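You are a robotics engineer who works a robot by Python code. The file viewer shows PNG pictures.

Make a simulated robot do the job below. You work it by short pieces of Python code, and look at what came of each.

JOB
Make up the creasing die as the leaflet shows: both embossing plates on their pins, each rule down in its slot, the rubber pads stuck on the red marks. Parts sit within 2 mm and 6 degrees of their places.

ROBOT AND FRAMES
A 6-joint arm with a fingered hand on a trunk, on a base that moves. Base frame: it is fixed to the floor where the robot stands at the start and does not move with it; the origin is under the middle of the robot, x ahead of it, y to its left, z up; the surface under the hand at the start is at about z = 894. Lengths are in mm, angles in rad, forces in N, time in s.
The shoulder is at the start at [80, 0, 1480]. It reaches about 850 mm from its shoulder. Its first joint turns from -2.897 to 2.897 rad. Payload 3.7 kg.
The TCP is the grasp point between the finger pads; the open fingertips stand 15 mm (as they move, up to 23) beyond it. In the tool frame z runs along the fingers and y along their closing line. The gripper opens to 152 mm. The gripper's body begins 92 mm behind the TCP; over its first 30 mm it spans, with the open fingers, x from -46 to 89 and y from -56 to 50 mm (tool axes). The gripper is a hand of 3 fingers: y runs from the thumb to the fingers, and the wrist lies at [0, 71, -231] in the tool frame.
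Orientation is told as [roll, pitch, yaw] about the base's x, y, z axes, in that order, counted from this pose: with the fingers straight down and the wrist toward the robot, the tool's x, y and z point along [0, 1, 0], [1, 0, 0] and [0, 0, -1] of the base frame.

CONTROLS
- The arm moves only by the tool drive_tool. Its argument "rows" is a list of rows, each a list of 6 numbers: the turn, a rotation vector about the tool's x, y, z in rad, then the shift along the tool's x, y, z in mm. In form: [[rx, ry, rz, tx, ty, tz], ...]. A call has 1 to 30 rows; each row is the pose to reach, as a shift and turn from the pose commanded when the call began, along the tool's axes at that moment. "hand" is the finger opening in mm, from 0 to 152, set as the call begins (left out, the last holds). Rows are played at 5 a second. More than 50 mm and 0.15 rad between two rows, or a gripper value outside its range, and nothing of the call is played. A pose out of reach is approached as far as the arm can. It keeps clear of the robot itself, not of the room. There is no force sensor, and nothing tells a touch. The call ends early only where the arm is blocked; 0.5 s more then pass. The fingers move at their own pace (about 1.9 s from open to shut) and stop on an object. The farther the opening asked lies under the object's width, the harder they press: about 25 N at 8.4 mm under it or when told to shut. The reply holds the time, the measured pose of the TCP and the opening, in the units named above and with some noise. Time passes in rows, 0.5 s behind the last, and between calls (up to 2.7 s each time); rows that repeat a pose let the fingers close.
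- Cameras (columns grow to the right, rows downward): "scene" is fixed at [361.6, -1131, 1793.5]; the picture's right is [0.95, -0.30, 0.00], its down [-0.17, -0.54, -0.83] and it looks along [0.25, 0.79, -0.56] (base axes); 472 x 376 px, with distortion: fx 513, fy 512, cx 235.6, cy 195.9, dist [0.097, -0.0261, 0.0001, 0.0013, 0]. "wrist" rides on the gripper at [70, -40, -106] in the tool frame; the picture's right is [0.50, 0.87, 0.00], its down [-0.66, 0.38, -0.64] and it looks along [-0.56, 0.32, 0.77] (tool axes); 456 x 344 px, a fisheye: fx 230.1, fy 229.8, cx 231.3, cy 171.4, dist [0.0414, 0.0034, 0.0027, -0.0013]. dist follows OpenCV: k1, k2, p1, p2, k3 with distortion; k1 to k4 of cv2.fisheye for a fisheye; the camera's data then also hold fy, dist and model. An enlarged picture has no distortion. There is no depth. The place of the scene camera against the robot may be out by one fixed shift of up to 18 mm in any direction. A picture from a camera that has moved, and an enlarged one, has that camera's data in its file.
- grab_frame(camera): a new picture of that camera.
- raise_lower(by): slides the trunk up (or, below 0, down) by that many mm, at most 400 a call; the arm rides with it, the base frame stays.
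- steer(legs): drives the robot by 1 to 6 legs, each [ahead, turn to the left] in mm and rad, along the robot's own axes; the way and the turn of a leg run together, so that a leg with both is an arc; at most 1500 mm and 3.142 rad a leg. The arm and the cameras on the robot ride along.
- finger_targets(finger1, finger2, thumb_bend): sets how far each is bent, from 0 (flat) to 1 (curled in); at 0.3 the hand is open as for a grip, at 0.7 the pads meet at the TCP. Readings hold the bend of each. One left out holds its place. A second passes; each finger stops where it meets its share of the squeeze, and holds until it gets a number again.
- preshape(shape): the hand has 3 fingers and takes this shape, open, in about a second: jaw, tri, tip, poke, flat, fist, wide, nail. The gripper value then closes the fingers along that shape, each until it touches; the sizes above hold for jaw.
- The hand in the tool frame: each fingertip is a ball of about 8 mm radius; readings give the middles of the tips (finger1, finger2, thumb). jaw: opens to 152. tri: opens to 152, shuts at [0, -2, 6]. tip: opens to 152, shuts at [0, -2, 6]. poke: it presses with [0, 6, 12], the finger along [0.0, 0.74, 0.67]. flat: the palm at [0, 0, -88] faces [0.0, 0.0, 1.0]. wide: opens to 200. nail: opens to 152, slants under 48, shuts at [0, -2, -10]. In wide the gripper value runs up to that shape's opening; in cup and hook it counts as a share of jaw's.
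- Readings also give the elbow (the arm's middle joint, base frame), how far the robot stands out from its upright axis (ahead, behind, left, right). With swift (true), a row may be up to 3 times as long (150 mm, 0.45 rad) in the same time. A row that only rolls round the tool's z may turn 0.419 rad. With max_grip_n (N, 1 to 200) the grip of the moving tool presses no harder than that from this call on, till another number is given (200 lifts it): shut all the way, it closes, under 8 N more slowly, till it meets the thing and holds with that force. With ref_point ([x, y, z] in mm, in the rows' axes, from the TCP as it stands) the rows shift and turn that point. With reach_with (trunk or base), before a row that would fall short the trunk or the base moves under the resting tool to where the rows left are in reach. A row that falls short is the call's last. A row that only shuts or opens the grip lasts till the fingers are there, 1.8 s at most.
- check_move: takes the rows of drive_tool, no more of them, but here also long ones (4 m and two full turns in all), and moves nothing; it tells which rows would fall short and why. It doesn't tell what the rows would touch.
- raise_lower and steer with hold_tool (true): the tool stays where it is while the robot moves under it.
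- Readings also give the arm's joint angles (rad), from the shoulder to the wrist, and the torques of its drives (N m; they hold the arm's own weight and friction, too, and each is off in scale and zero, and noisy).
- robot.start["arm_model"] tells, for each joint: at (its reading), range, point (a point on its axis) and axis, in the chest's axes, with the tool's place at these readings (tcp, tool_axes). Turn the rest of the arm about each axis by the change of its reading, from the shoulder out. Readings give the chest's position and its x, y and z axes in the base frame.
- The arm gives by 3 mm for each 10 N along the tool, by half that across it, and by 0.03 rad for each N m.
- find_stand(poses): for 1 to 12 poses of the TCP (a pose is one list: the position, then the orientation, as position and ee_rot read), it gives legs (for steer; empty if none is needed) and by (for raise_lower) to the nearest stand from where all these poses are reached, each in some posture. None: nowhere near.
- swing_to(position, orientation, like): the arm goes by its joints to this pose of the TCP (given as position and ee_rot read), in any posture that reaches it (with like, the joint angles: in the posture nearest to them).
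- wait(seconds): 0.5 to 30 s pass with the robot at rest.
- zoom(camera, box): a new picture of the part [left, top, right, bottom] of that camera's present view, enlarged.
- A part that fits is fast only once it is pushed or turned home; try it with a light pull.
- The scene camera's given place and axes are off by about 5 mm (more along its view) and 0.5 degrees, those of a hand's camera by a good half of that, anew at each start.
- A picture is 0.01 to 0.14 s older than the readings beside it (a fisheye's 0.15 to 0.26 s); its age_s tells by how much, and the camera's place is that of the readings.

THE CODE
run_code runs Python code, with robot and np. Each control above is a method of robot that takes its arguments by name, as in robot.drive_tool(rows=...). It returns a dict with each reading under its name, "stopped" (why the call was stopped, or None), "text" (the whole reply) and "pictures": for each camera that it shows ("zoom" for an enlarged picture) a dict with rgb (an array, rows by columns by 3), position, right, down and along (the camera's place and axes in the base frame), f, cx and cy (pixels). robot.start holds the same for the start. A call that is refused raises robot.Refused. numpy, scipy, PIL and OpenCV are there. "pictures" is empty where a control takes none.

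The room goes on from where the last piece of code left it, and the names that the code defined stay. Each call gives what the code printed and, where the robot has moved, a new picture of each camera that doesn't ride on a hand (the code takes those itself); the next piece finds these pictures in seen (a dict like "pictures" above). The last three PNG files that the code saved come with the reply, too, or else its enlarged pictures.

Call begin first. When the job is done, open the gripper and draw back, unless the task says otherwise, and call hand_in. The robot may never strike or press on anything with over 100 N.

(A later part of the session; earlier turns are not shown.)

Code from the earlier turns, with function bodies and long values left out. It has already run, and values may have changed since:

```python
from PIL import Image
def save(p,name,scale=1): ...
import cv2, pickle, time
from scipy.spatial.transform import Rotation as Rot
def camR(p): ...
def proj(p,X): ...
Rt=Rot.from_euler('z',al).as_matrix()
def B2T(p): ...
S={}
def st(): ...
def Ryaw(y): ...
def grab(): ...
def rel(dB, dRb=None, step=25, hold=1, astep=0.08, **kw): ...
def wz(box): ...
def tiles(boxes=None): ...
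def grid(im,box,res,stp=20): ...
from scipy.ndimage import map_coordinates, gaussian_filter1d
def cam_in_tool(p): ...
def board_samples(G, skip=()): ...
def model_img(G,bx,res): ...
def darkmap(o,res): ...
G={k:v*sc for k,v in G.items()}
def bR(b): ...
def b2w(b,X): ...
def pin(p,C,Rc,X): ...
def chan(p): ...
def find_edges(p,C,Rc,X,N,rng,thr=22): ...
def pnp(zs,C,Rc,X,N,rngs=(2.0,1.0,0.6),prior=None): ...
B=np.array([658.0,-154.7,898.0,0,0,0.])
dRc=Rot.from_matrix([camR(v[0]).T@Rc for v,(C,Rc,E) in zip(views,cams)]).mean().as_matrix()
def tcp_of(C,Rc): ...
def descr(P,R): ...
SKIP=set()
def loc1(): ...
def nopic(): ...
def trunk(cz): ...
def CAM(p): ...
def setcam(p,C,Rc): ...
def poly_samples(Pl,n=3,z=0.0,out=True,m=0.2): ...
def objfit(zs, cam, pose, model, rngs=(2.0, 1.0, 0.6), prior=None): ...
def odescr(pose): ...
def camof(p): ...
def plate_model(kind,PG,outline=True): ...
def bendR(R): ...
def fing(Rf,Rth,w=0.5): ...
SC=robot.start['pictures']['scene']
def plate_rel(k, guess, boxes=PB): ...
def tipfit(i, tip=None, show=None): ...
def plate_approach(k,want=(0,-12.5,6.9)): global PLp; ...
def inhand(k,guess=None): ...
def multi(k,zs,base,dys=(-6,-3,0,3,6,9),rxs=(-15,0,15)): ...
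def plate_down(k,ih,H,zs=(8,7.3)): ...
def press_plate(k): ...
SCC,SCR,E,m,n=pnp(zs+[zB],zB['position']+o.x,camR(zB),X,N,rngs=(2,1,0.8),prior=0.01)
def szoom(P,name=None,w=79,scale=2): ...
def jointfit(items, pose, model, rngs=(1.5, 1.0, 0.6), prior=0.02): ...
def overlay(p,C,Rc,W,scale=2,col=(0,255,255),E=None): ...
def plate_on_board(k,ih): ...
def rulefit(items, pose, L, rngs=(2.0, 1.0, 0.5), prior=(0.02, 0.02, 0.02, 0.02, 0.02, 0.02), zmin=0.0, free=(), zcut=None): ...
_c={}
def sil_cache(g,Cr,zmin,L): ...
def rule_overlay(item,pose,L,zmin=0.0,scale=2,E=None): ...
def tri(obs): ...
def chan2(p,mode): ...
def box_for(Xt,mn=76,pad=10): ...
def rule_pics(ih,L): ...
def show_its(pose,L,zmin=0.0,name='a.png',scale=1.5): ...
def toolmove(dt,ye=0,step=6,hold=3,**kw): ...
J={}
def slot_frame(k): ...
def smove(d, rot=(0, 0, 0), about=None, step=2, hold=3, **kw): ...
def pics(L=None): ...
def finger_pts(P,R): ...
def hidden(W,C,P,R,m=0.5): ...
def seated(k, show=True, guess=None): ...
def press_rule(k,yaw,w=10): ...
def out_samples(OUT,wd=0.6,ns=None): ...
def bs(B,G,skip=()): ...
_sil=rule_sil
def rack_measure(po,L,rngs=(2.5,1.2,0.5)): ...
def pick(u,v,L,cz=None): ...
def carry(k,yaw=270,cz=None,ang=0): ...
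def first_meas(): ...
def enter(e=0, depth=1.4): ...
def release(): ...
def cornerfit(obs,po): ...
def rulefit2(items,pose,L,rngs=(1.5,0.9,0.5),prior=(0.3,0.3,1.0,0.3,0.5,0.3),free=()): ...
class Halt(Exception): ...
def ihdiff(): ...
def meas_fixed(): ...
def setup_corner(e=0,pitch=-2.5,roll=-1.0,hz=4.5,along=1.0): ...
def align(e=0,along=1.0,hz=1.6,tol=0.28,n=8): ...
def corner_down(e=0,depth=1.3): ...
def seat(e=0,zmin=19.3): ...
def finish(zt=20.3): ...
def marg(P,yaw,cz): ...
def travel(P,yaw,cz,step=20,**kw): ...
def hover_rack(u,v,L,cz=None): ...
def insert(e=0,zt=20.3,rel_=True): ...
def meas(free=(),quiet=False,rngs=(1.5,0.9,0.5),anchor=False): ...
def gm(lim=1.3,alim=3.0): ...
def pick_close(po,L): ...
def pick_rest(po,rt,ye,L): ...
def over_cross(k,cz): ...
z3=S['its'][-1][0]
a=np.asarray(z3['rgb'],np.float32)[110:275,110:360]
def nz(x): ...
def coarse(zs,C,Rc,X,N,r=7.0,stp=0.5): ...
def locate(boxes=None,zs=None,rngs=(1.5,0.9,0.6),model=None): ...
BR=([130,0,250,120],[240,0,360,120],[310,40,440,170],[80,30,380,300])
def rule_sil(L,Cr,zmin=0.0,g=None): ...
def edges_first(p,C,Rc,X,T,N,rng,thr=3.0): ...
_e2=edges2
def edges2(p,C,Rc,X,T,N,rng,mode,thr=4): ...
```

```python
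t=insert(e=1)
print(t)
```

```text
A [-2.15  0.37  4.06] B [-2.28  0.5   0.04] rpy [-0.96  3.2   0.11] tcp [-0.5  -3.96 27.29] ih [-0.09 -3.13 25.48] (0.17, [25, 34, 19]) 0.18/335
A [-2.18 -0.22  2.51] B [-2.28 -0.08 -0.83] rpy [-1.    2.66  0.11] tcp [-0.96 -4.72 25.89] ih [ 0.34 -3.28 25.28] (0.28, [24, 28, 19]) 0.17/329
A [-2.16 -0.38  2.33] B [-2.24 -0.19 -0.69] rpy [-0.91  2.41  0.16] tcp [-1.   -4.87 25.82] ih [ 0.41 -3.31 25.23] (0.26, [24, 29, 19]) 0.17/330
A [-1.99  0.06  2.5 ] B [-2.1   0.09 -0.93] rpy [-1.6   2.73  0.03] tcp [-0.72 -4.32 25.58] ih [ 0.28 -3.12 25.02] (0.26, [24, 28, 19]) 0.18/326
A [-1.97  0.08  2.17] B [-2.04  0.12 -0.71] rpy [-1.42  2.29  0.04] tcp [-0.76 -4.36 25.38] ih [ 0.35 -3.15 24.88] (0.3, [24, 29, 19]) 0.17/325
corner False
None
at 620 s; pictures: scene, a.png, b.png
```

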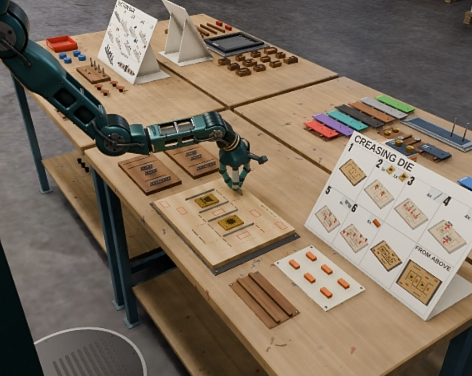

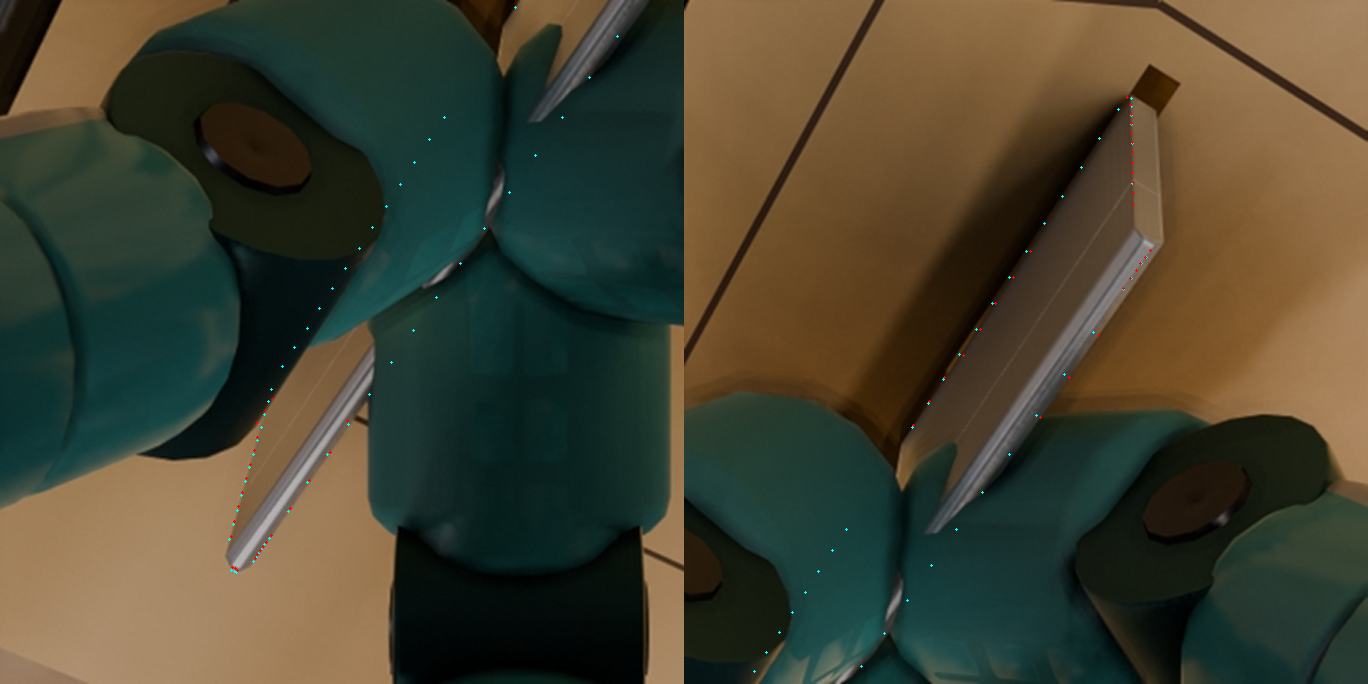

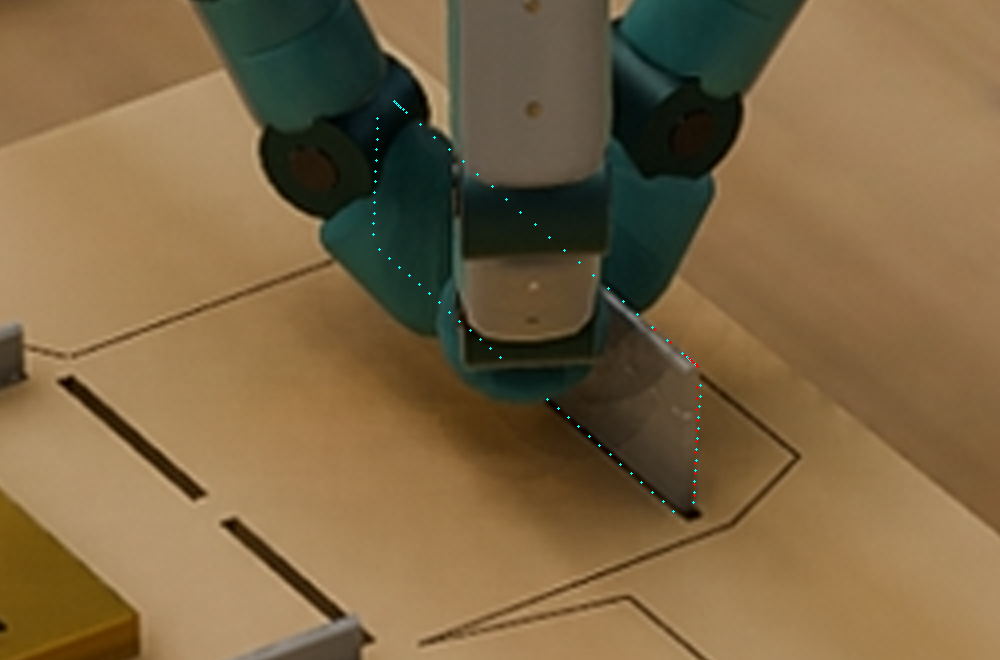

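```python
t,Ro=J['ih']; L=72
X=np.array([[36,0,0],[25,0,0],[40,0,0]])@Ro.T+t
z=wz(box_for(X,mn=50)); save(z,'a.png',2.5)
o,Rs=slot_frame('M1'); 
q=setcam(SC,SCC,SCR); c=proj(q,o+Rs@[28,0,3])[0]; 
z2=robot.zoom(camera='scene',box=[int(c[0]-20),int(c[1]-16),int(c[0]+20),int(c[1]+16)])['pictures']['zoom']; save(z2,'b.png',2.5)
print(z['rgb'].shape,z2['rgb'].shape)
print({k:round(v,2) for k,v in G.items()})
```

```text
(456, 456, 3) (376, 472, 3)
{'L': 102.65, 'M': 72.65, 'S': 42.65, 'gap': 6.1, 'w': 2.47, 'rl': 36.0, 'rw': 20.0, 'rt': 2.0, 'L1u': -0.0, 'L1v': 105.0, 'L2u': -0.0, 'L2v': 25.0, 'L3u': -0.0, 'L3v': -25.0, 'L4u': -0.0, 'L4v': -105.0, 'M1u': 105.0, 'M1v': 65.0, 'M2u': 55.0, 'M2v': 65.0, 'M3u': -55.0, 'M3v': -65.0, 'M4u': -105.0, 'M4v': -65.0, 'S1u': 55.0, 'S1v': -0.0, 'S2u': -55.0, 'S2v': -0.0, 'S3u': 55.0, 'S3v': -130.0, 'S4u': -55.0, 'S4v': -130.0, 'R1u': 0.0, 'R1v': 0.0, 'R2u': 0.0, 'R2v': -130.0, 'R3u': 85.0, 'R3v': -65.0, 'R4u': 112.0, 'R4v': -152.0, 'R5u': -85.0, 'R5v': 65.0, 'R6u': -112.0, 'R6v': 123.0}
at 620 s; pictures: a.png, b.png
```

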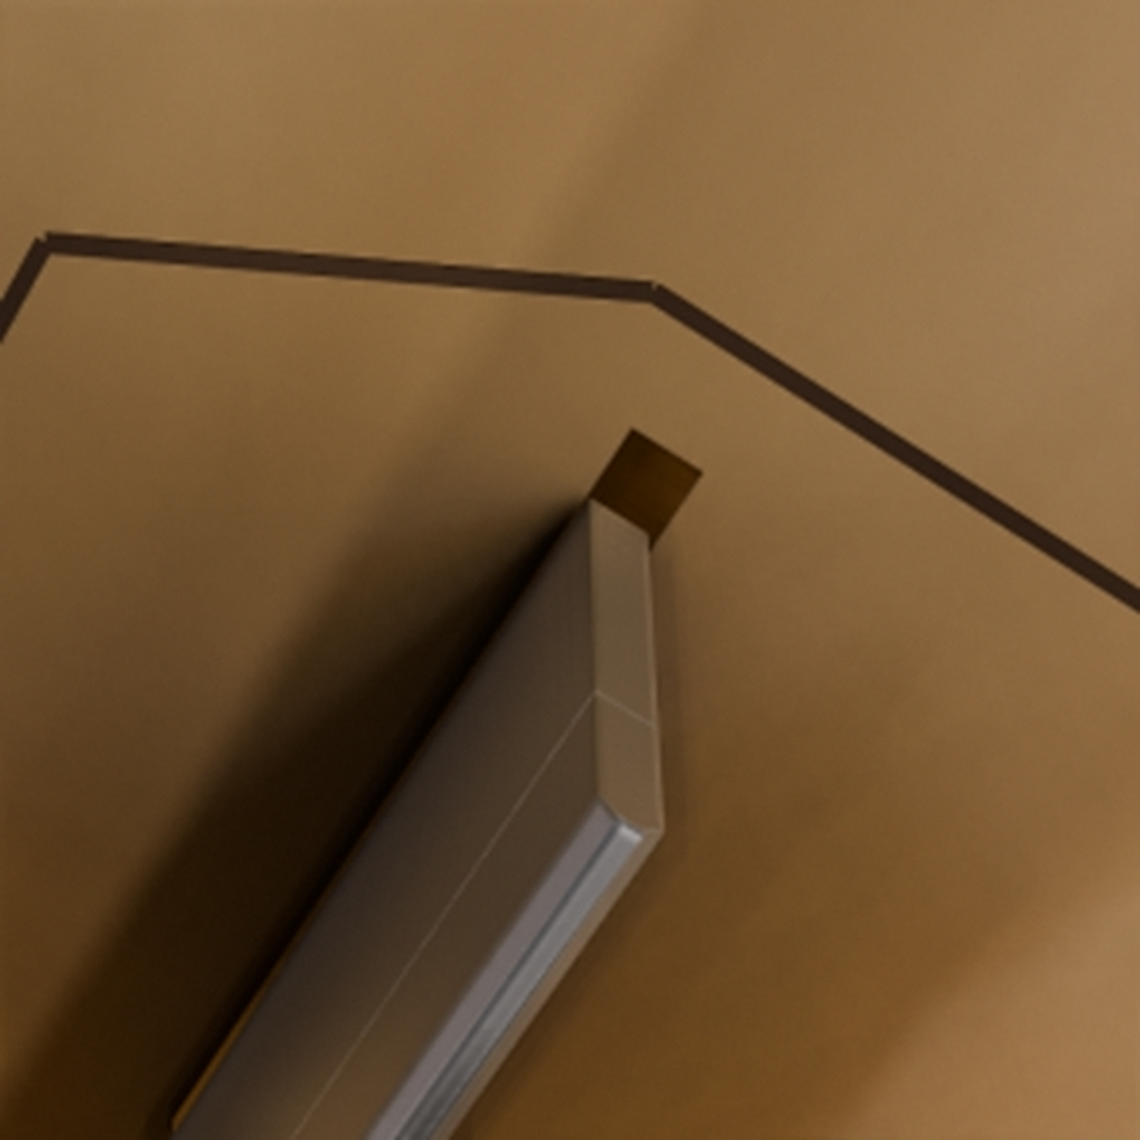

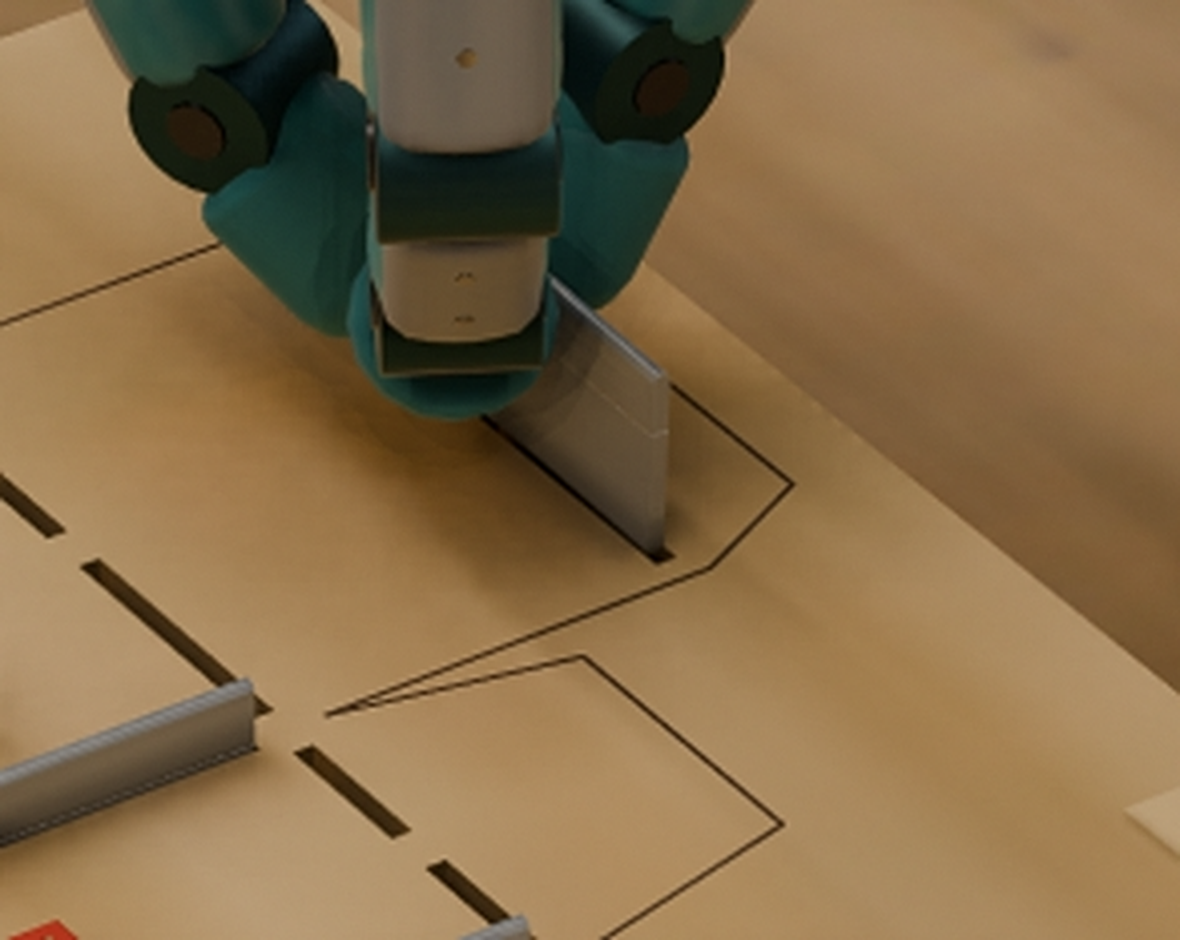

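```python
smove([0.7,-0.55,0],hold=4); gm(1.5,4.0)
t,Ro=J['ih']; X=np.array([[36,0,0],[25,0,0],[40,0,0]])@Ro.T+t
z=wz(box_for(X,mn=50)); save(z,'a.png',2)
```

```text
A [-1.64 -0.12  3.98] B [-1.89  0.06 -1.79] rpy [-0.73  4.59  0.15] tcp [ 0.22 -4.72 25.43] ih [-0.41 -3.35 24.63] (0.33, [26, 26, 18]) 0.17/330
at 621 s; pictures: scene, a.png
```

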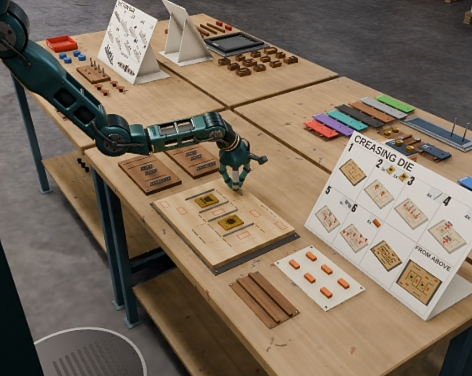

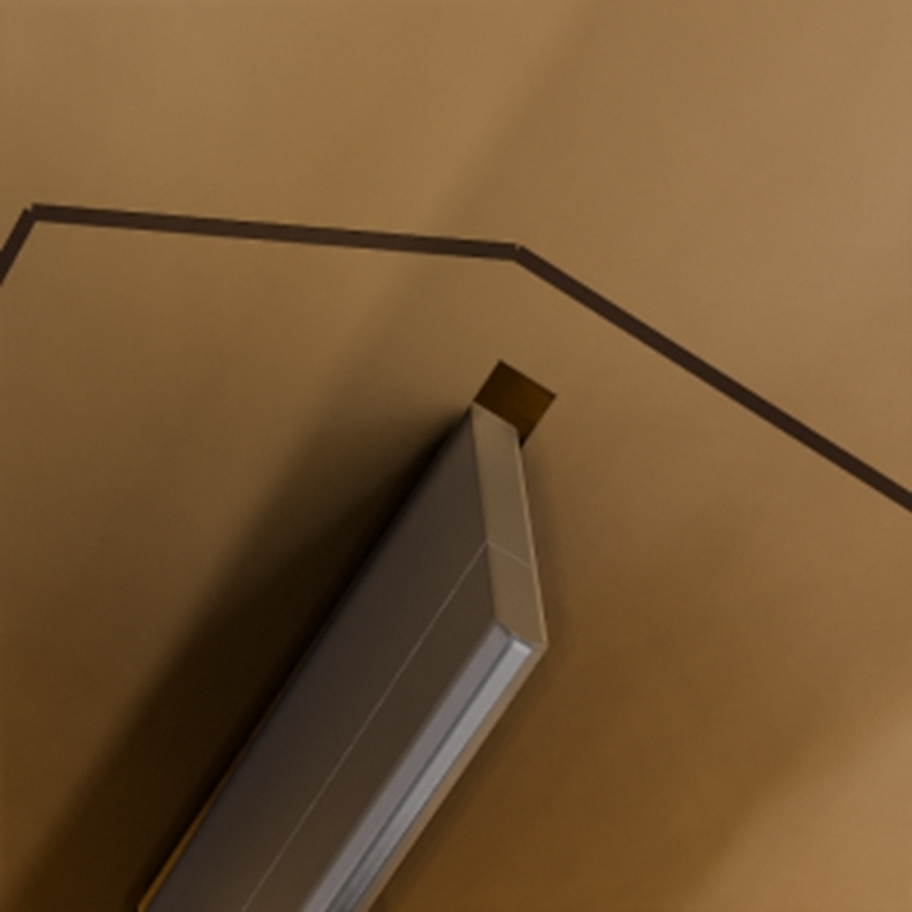

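```python
meas(); meas(); pics()
o,Rs=slot_frame('M1'); 
q=setcam(SC,SCC,SCR); c=proj(q,o+Rs@[28,0,3])[0]; 
z3=robot.zoom(camera='scene',box=[int(c[0]-20),int(c[1]-16),int(c[0]+20),int(c[1]+16)])['pictures']['zoom']
a=np.asarray(z2['rgb'])[90:260,170:330]; b=np.asarray(z3['rgb'])[90:260,170:330]
Image.fromarray(np.hstack([a,b]).astype(np.uint8)).resize((1600,850),Image.LANCZOS).save('c.png')
```

```text
A [-1.5  -0.11  4.11] B [-1.74  0.17 -1.55] rpy [-0.61  4.5   0.22] tcp [ 0.22 -4.72 25.43] ih [-0.27 -3.43 24.44] (0.31, [25, 27, 16]) 0.18/330
A [-1.48 -0.1   4.13] B [-1.74  0.18 -1.55] rpy [-0.62  4.52  0.22] tcp [ 0.21 -4.73 25.41] ih [-0.26 -3.44 24.42] (0.27, [25, 27, 14]) 0.18/329
at 621 s; pictures: a.png, b.png, c.png
```

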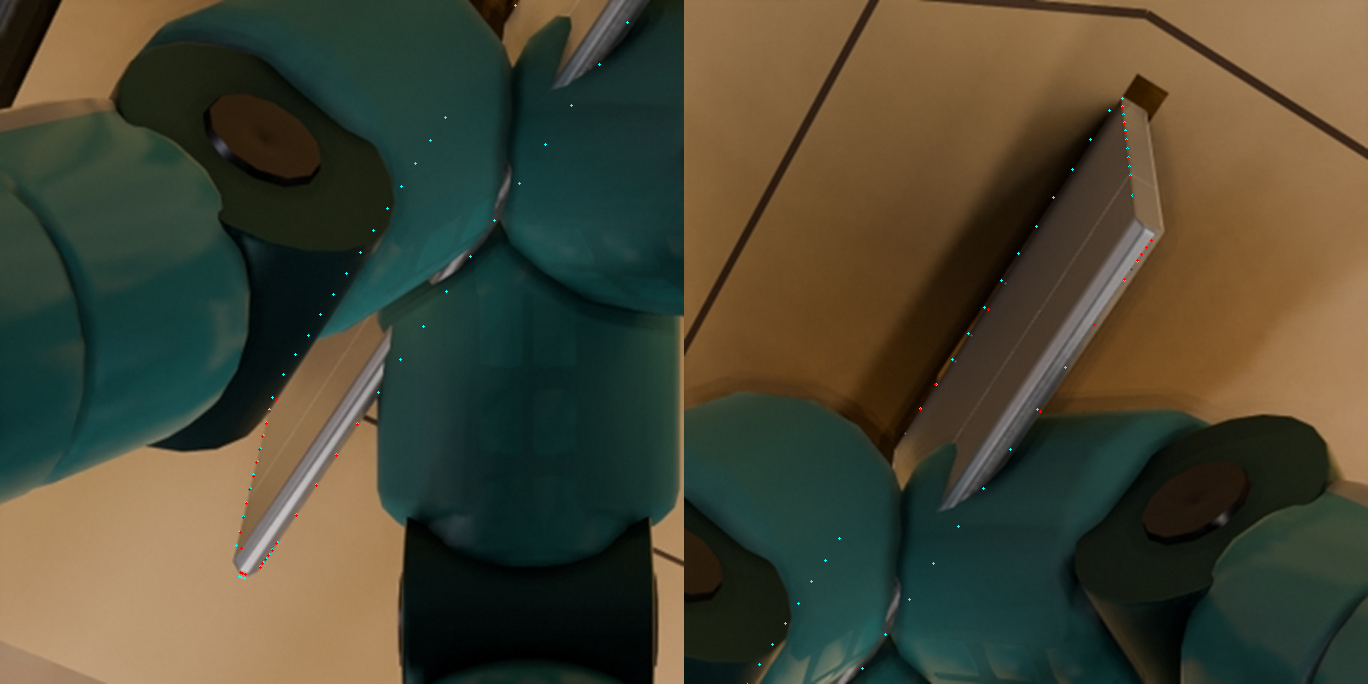

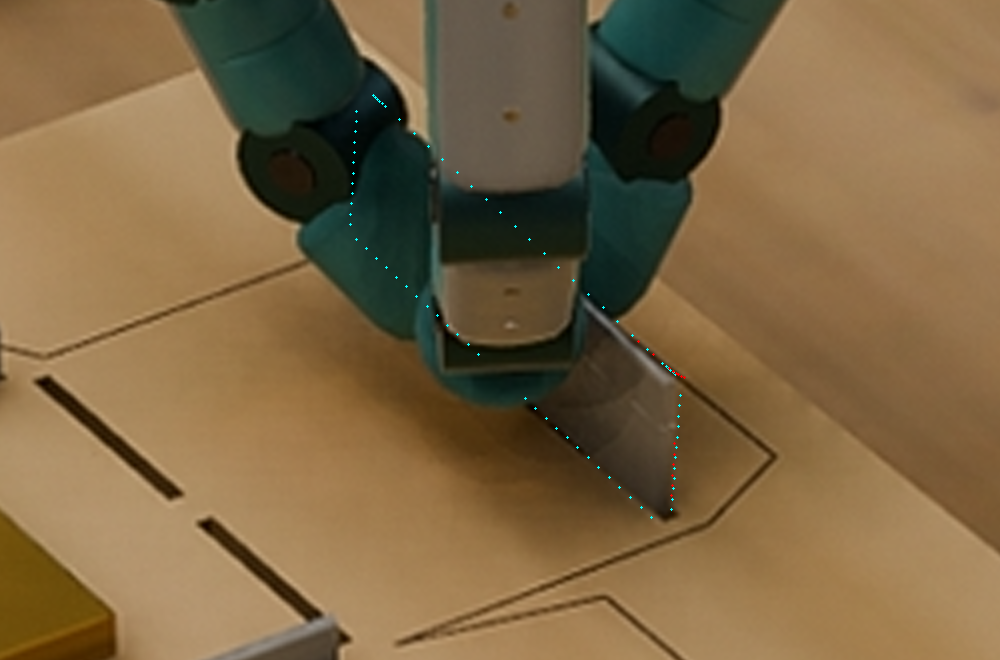

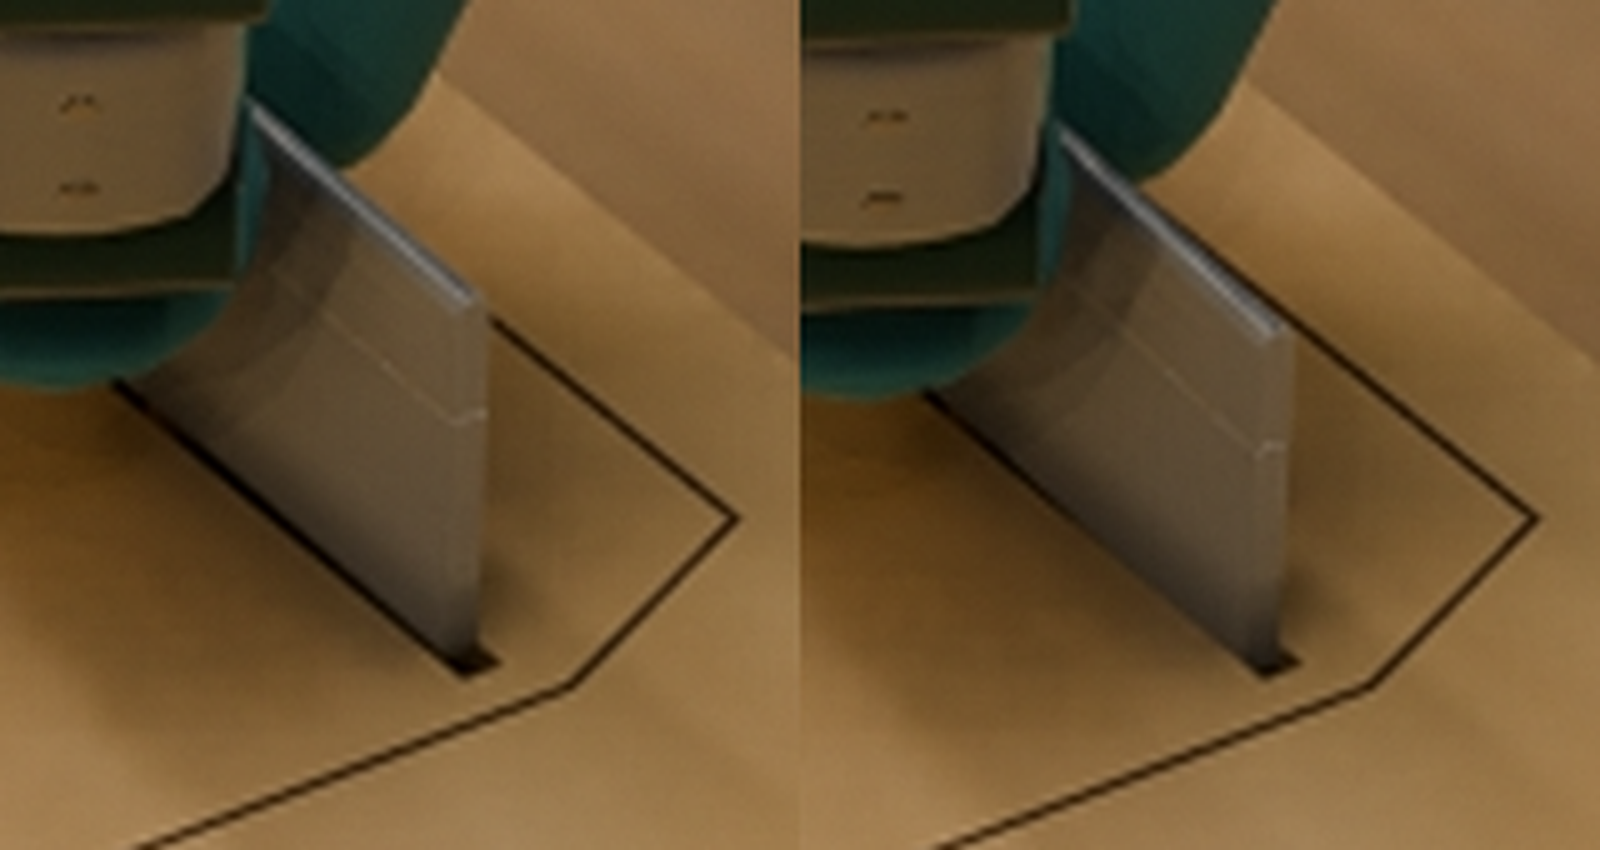

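```python
J['ih0']=J['ih']
smove([0.6,0,-0.8],step=1); gm(1.5,4.0)
smove([0.9,0,0],step=1); gm(1.5,4.0)
pics()
```

```text
A [-1.36 -0.06  4.29] B [-1.64  0.27 -1.67] rpy [-0.56  4.74  0.25] tcp [ 0.36 -4.69 25.45] ih [-0.28 -3.46 24.44] (0.28, [25, 26, 10]) 0.18/332
A [ 0.53 -0.36 -1.15] B [ 0.37 -0.07 -5.43] rpy [-0.09  3.41  0.22] tcp [ 1.87 -5.12 21.73] ih [ 0.2  -3.66 25.27] (0.17, [24, 18, 9]) 0.17/318
at 623 s; pictures: scene, a.png, b.png
```

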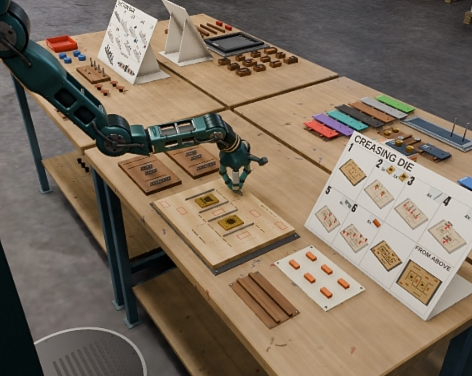

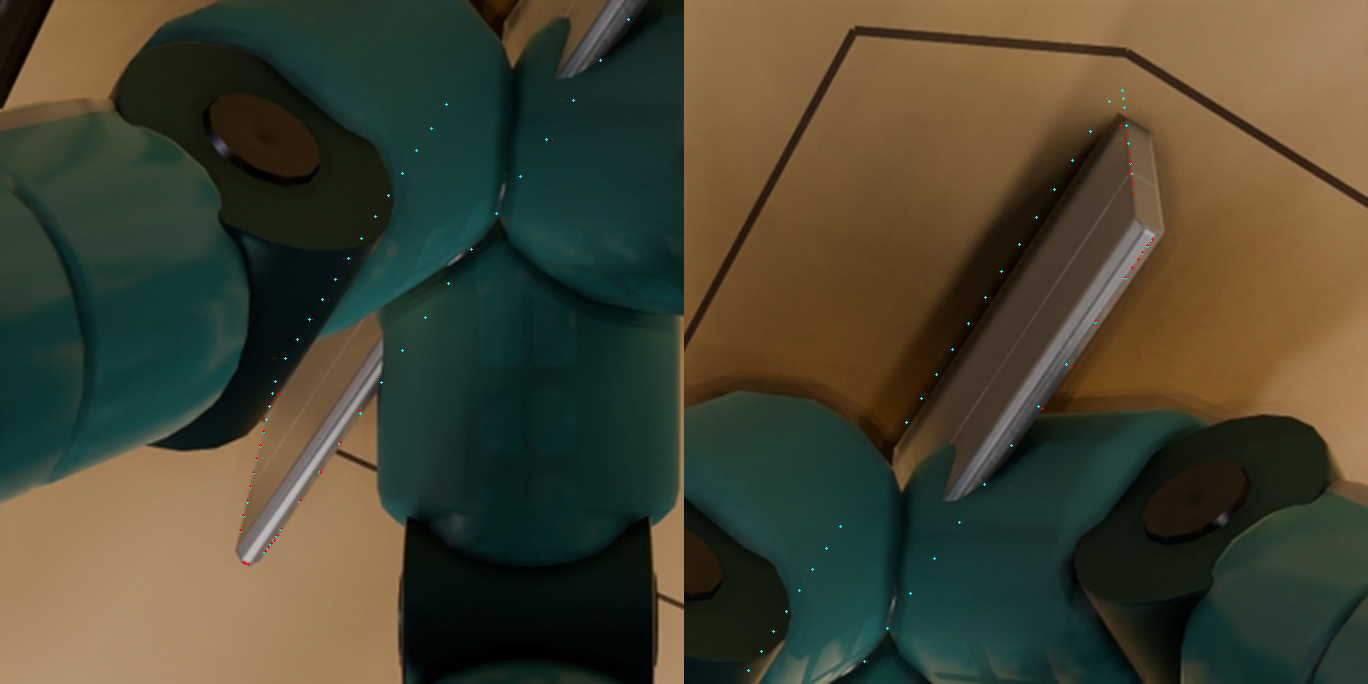

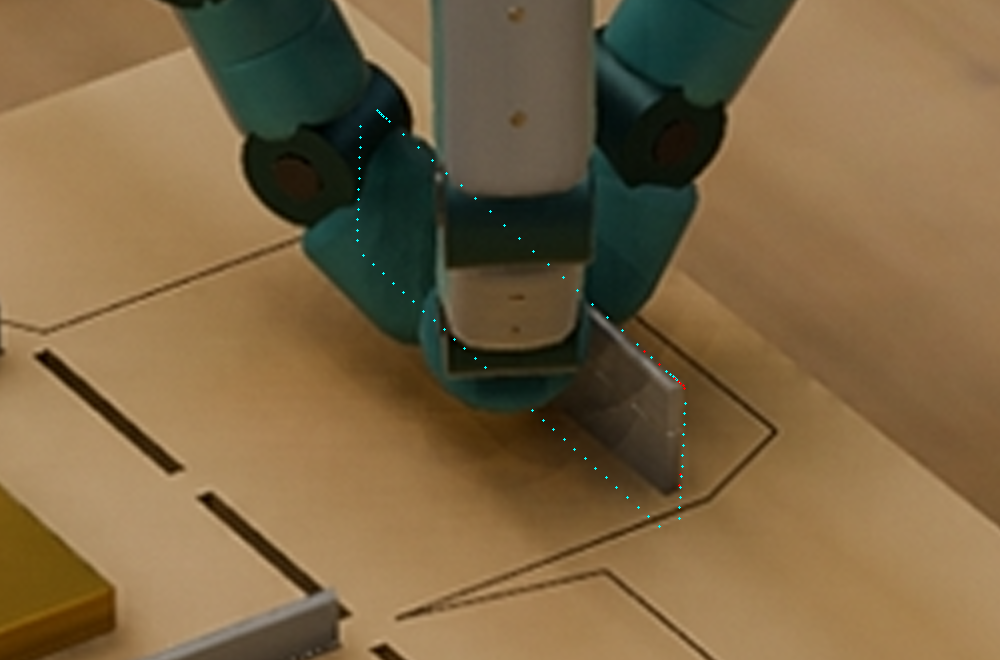

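```python
finish(20.3); pics()
if J['ends'][:,2].max()<-2.5:
    release(); press_rule('M1',180); SKIP.add('M1')
    szoom([B[0]+G['M1u'],B[1]+G['M1v'],B[2]],'c.png')
```

```text
A [ 0.44 -0.5  -3.24] B [ 0.37 -0.25 -5.69] rpy [-0.66  1.95  0.19] tcp [ 1.28 -5.06 20.69] ih [ 0.2  -3.38 25.38] (0.34, [23, 18, 15]) 0.18/318
A [ 0.29 -0.56 -3.47] B [ 0.24 -0.45 -4.99] rpy [-0.26  1.2   0.08] tcp [ 0.94 -5.27 21.25] ih [-0.08 -3.48 25.7 ] (0.27, [23, 18, 16]) 0.17/327
A [ 0.37 -0.3  -4.62] B [ 0.34 -0.23 -5.46] rpy [1.77 0.66 0.05] tcp [ 0.78 -5.81 20.4 ] ih [-0.34 -4.25 25.68] (0.23, [22, 18, 16]) 0.18/328
top [23.5, 9.1]
press [ 0.45 -0.6 ] ['cmd 24.0 is 24.40 tq 7.0', 'cmd 21.5 is 24.75 tq 5.4', 'cmd 20.0 is 24.56 tq 3.1']
top [8.9, 9.1]
at 636 s; pictures: scene, a.png, b.png, c.png
```

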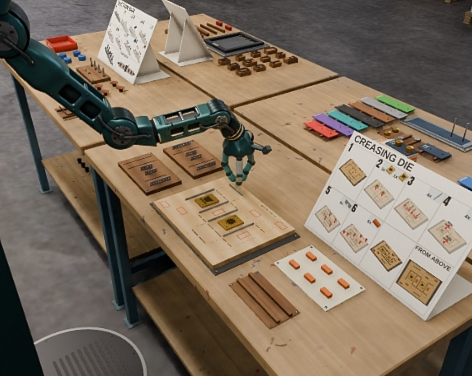

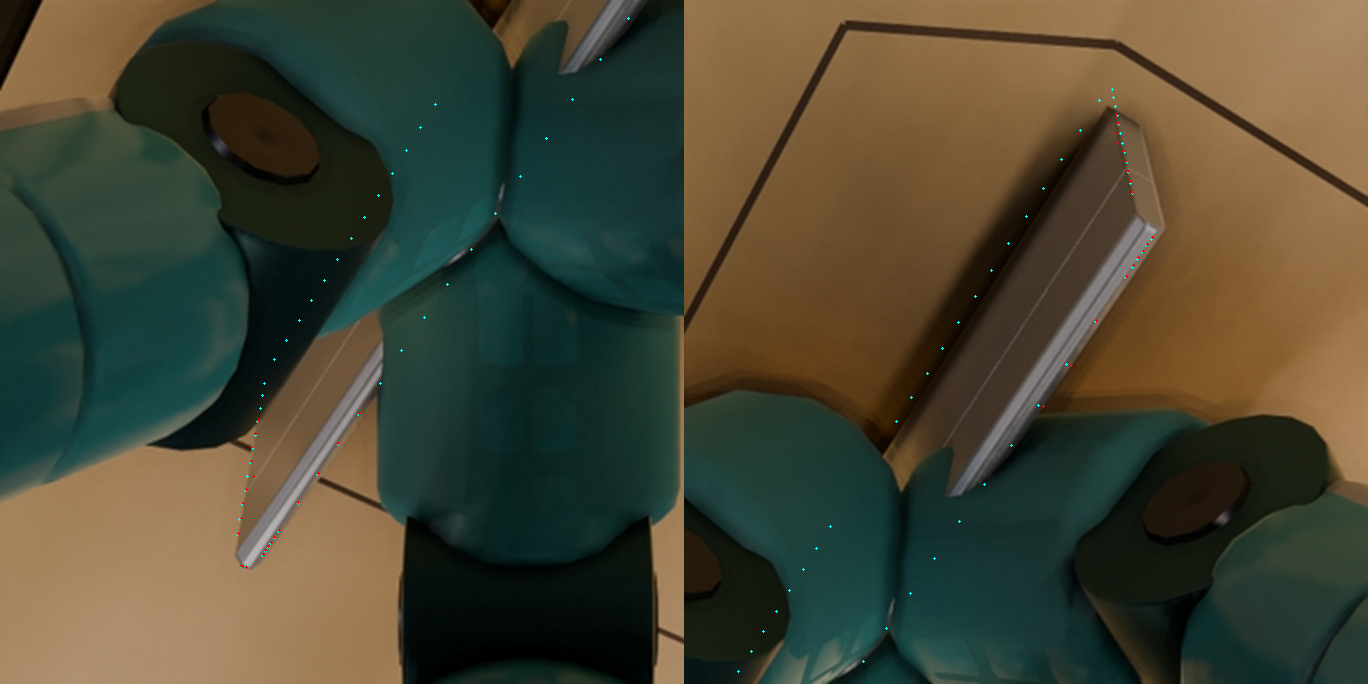

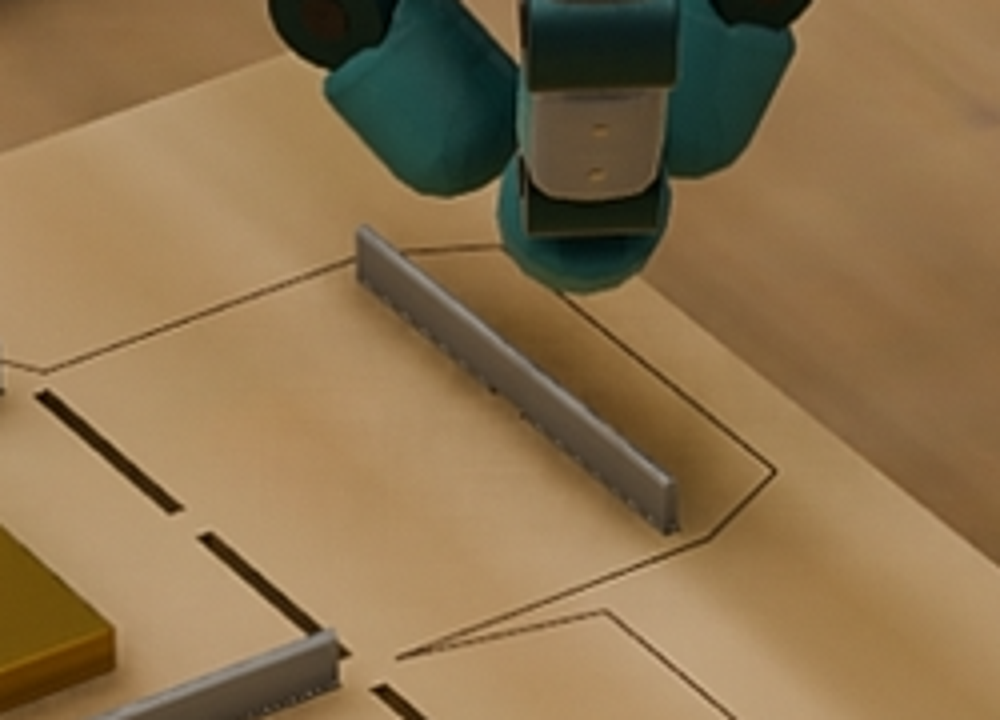

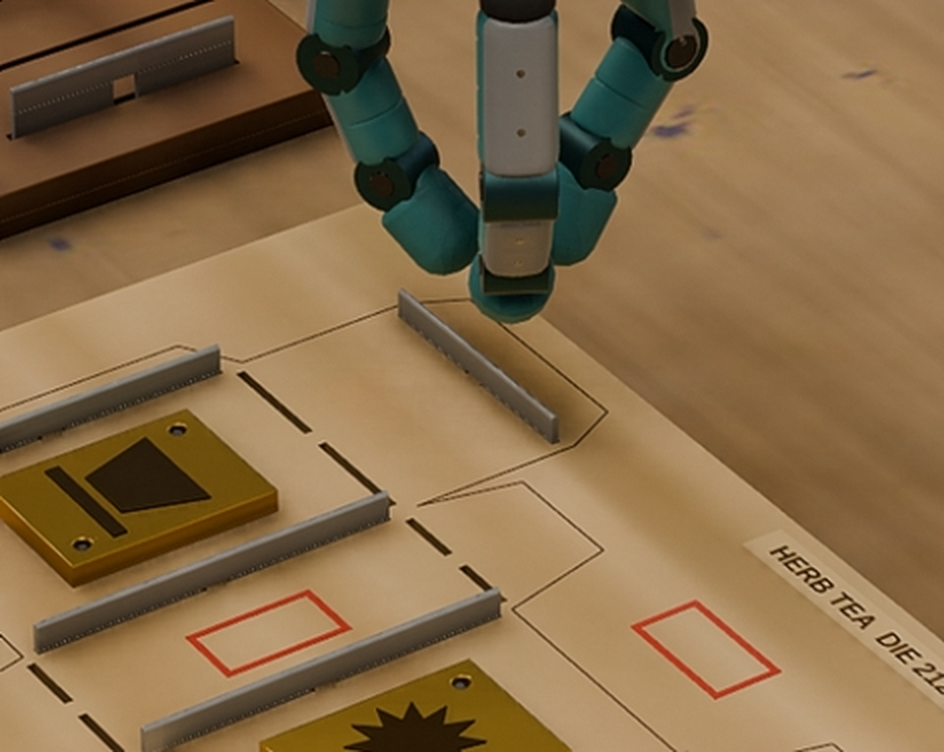

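```python
st()
```

```text
T [771.49 -89.71 943.3 ] rp [0.007, -0.003] yawT 179.75 q [ 0.28  0.56  1.15  0.2  -1.04  2.83] cz 1443.6 w 10.3 t 635.8
at 636 s; pictures: none, as the robot has not moved
```

```python
def to_rack(u,v,L,cz):
    if B2T(S['P'])[2]<944: rel([0,0,948-B2T(S['P'])[2]],step=12)
    P0=B2T(S['P'])
    travel([min(max(P0[0],640),720),-40,950],230,S['r']['chest position'][2],step=25)
    pick(u,v,L,cz)
for k in ('M2','M3','M4','S1','S2','S3','S4'):
    print(k,[round(marg([B[0]+G[k+'u']-4,B[1]+G[k+'v'],920],180,c),2) for c in (1340,1380,1410,1444,1479)])
for p in ((595.5,90),(595.5,158),(595.5,192),(765.5,90),(765.5,158),(765.5,192),(765.5,260)):
    print(p,[round(marg([p[0],p[1],912],270,c),2) for c in (1340,1380,1410,1444,1479)])
to_rack(595.5,90.5,72,1444)
```

```text
M2 [np.float64(0.14), np.float64(0.16), np.float64(0.19), np.float64(0.22), np.float64(0.25)]
M3 [np.float64(0.39), np.float64(0.51), np.float64(0.56), np.float64(0.62), np.float64(0.68)]
M4 [np.float64(0.31), np.float64(0.44), np.float64(0.53), np.float64(0.64), np.float64(0.75)]
S1 [np.float64(0.27), np.float64(0.31), np.float64(0.34), np.float64(0.38), np.float64(0.44)]
S2 [np.float64(0.33), np.float64(0.38), np.float64(0.42), np.float64(0.47), np.float64(0.52)]
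S3 [np.float64(0.54), np.float64(0.6), np.float64(0.56), np.float64(0.37), -9]
S4 [np.float64(0.43), np.float64(0.54), np.float64(0.63), np.float64(0.74), np.float64(0.82)]
(595.5, 90) [np.float64(-0.06), np.float64(0.04), np.float64(0.12), np.float64(0.21), np.float64(0.31)]
(595.5, 158) [np.float64(0.05), np.float64(0.16), np.float64(0.24), np.float64(0.33), np.float64(0.43)]
(595.5, 192) [np.float64(0.11), np.float64(0.22), np.float64(0.3), np.float64(0.4), np.float64(0.5)]
(765.5, 90) [np.float64(0.23), np.float64(0.34), np.float64(0.41), np.float64(0.13), -9]
(765.5, 158) [np.float64(0.32), np.float64(0.43), np.float64(0.4), np.float64(0.09), -9]
(765.5, 192) [np.float64(0.37), np.float64(0.49), np.float64(0.35), -9, -9]
(765.5, 260) [np.float64(0.5), np.float64(0.34), np.float64(0.08), -9, -9]
T [595.61  86.92 941.9 ] rp [-0.003, 0.004] yawT 270.05 q [ 0.08  0.18  1.75  0.74 -1.89  1.76] cz 1443.6 w 18.4 t 642.5
rule [595.74  88.9  885.89   0.    -0.    -0.03] (0.085, [30, 29]) top in tool [ 0.68 -2.57 33.17] yaw err -0.17
rule [595.62  88.67 885.32   0.     0.     0.02] (0.103, [29, 29]) top in tool [ 0.56 -2.33 33.75] yaw err -0.12
rule [594.93  90.57 886.26   0.     0.    -0.1 ] (0.106, [36, 28]) top in tool [-0.48 -3.68 18.81] yaw err -0.19
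rule [594.73  89.62 885.58   0.     0.    -0.15] (0.082, [29, 22]) top in tool [-0.4  -3.48  3.05] yaw err -0.20
[[5.2, 3.2, 5.8], [-5.9, 3.4, 5.0], [0.4, -8.7, 6.8]] 0.6
held [593.44  89.38 904.05  -3.2   -0.71   0.33] (0.1, [19, 32]) [-0.4  -3.06 25.92]
at 649 s; pictures: scene, a.png, b.png
```

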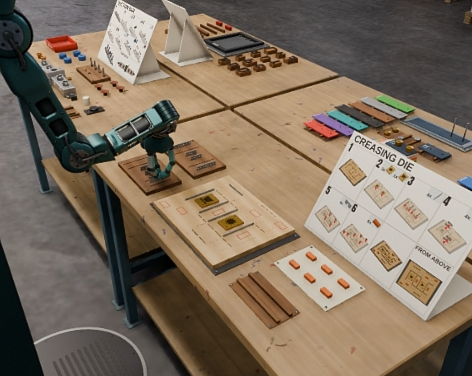

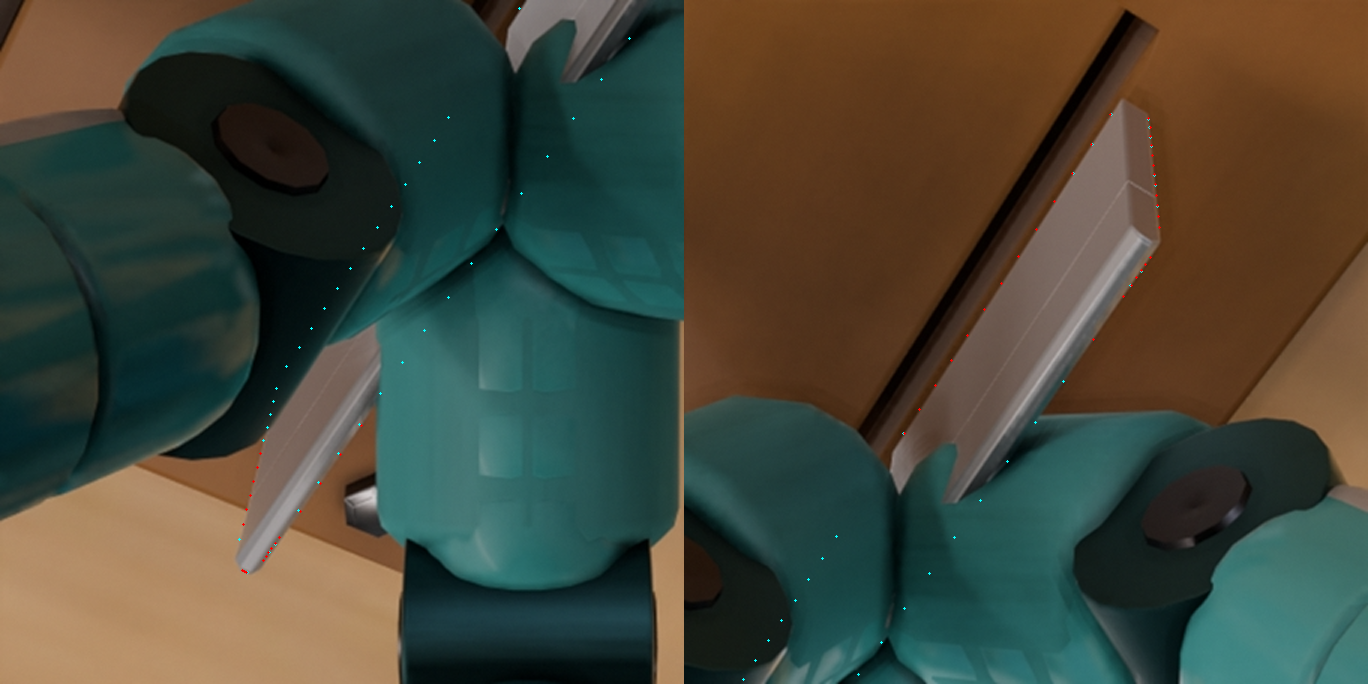

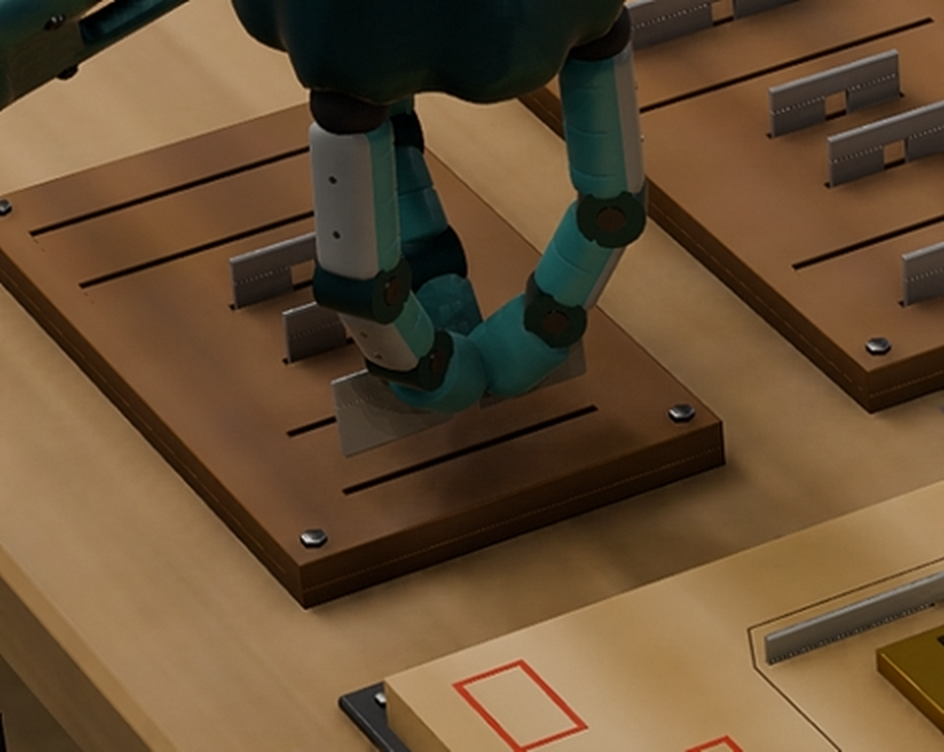

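```python
over_cross('M2',1479); first_meas(); setup_corner(e=1,pitch=3.0,along=0.8); print(align(e=1,along=0.8)); pics()
```

```text
T [709.93 -89.1  937.4 ] rp [-0.001, 0.0] yawT 179.58 q [ 0.33  0.35  1.36  0.23 -1.04  2.78] cz 1475.8 w 0.6 t 658.0
A [-0.48 -2.73 13.08] B [-0.49 -2.59 14.13] rpy [-3.65 -0.83  0.12] tcp [-0.11 -5.71 39.16] ih [-0.29 -3.01 25.57] (0.19, [23, 34, 31]) 0.16/446
A [-0.51 -2.73 13.08] B [-0.52 -2.6  14.06] rpy [-3.64 -0.78  0.1 ] tcp [-0.11 -5.71 39.16] ih [-0.32 -3.   25.6 ] (0.16, [23, 34, 31]) 0.16/446
A [-0.18  0.49  9.05] B [-0.26  0.62  5.54] rpy [-1.15  2.8   0.1 ] tcp [ 1.81 -3.55 32.88] ih [-0.33 -3.01 25.81] (0.15, [22, 33, 31]) 0.17/412
A [-0.67 -0.34  5.52] B [-0.76 -0.21  2.09] rpy [-1.2   2.73  0.1 ] tcp [ 1.29 -4.4  29.34] ih [-0.31 -3.03 25.77] (0.15, [21, 33, 20]) 0.17/402
True
at 661 s; pictures: scene, a.png, b.png
```

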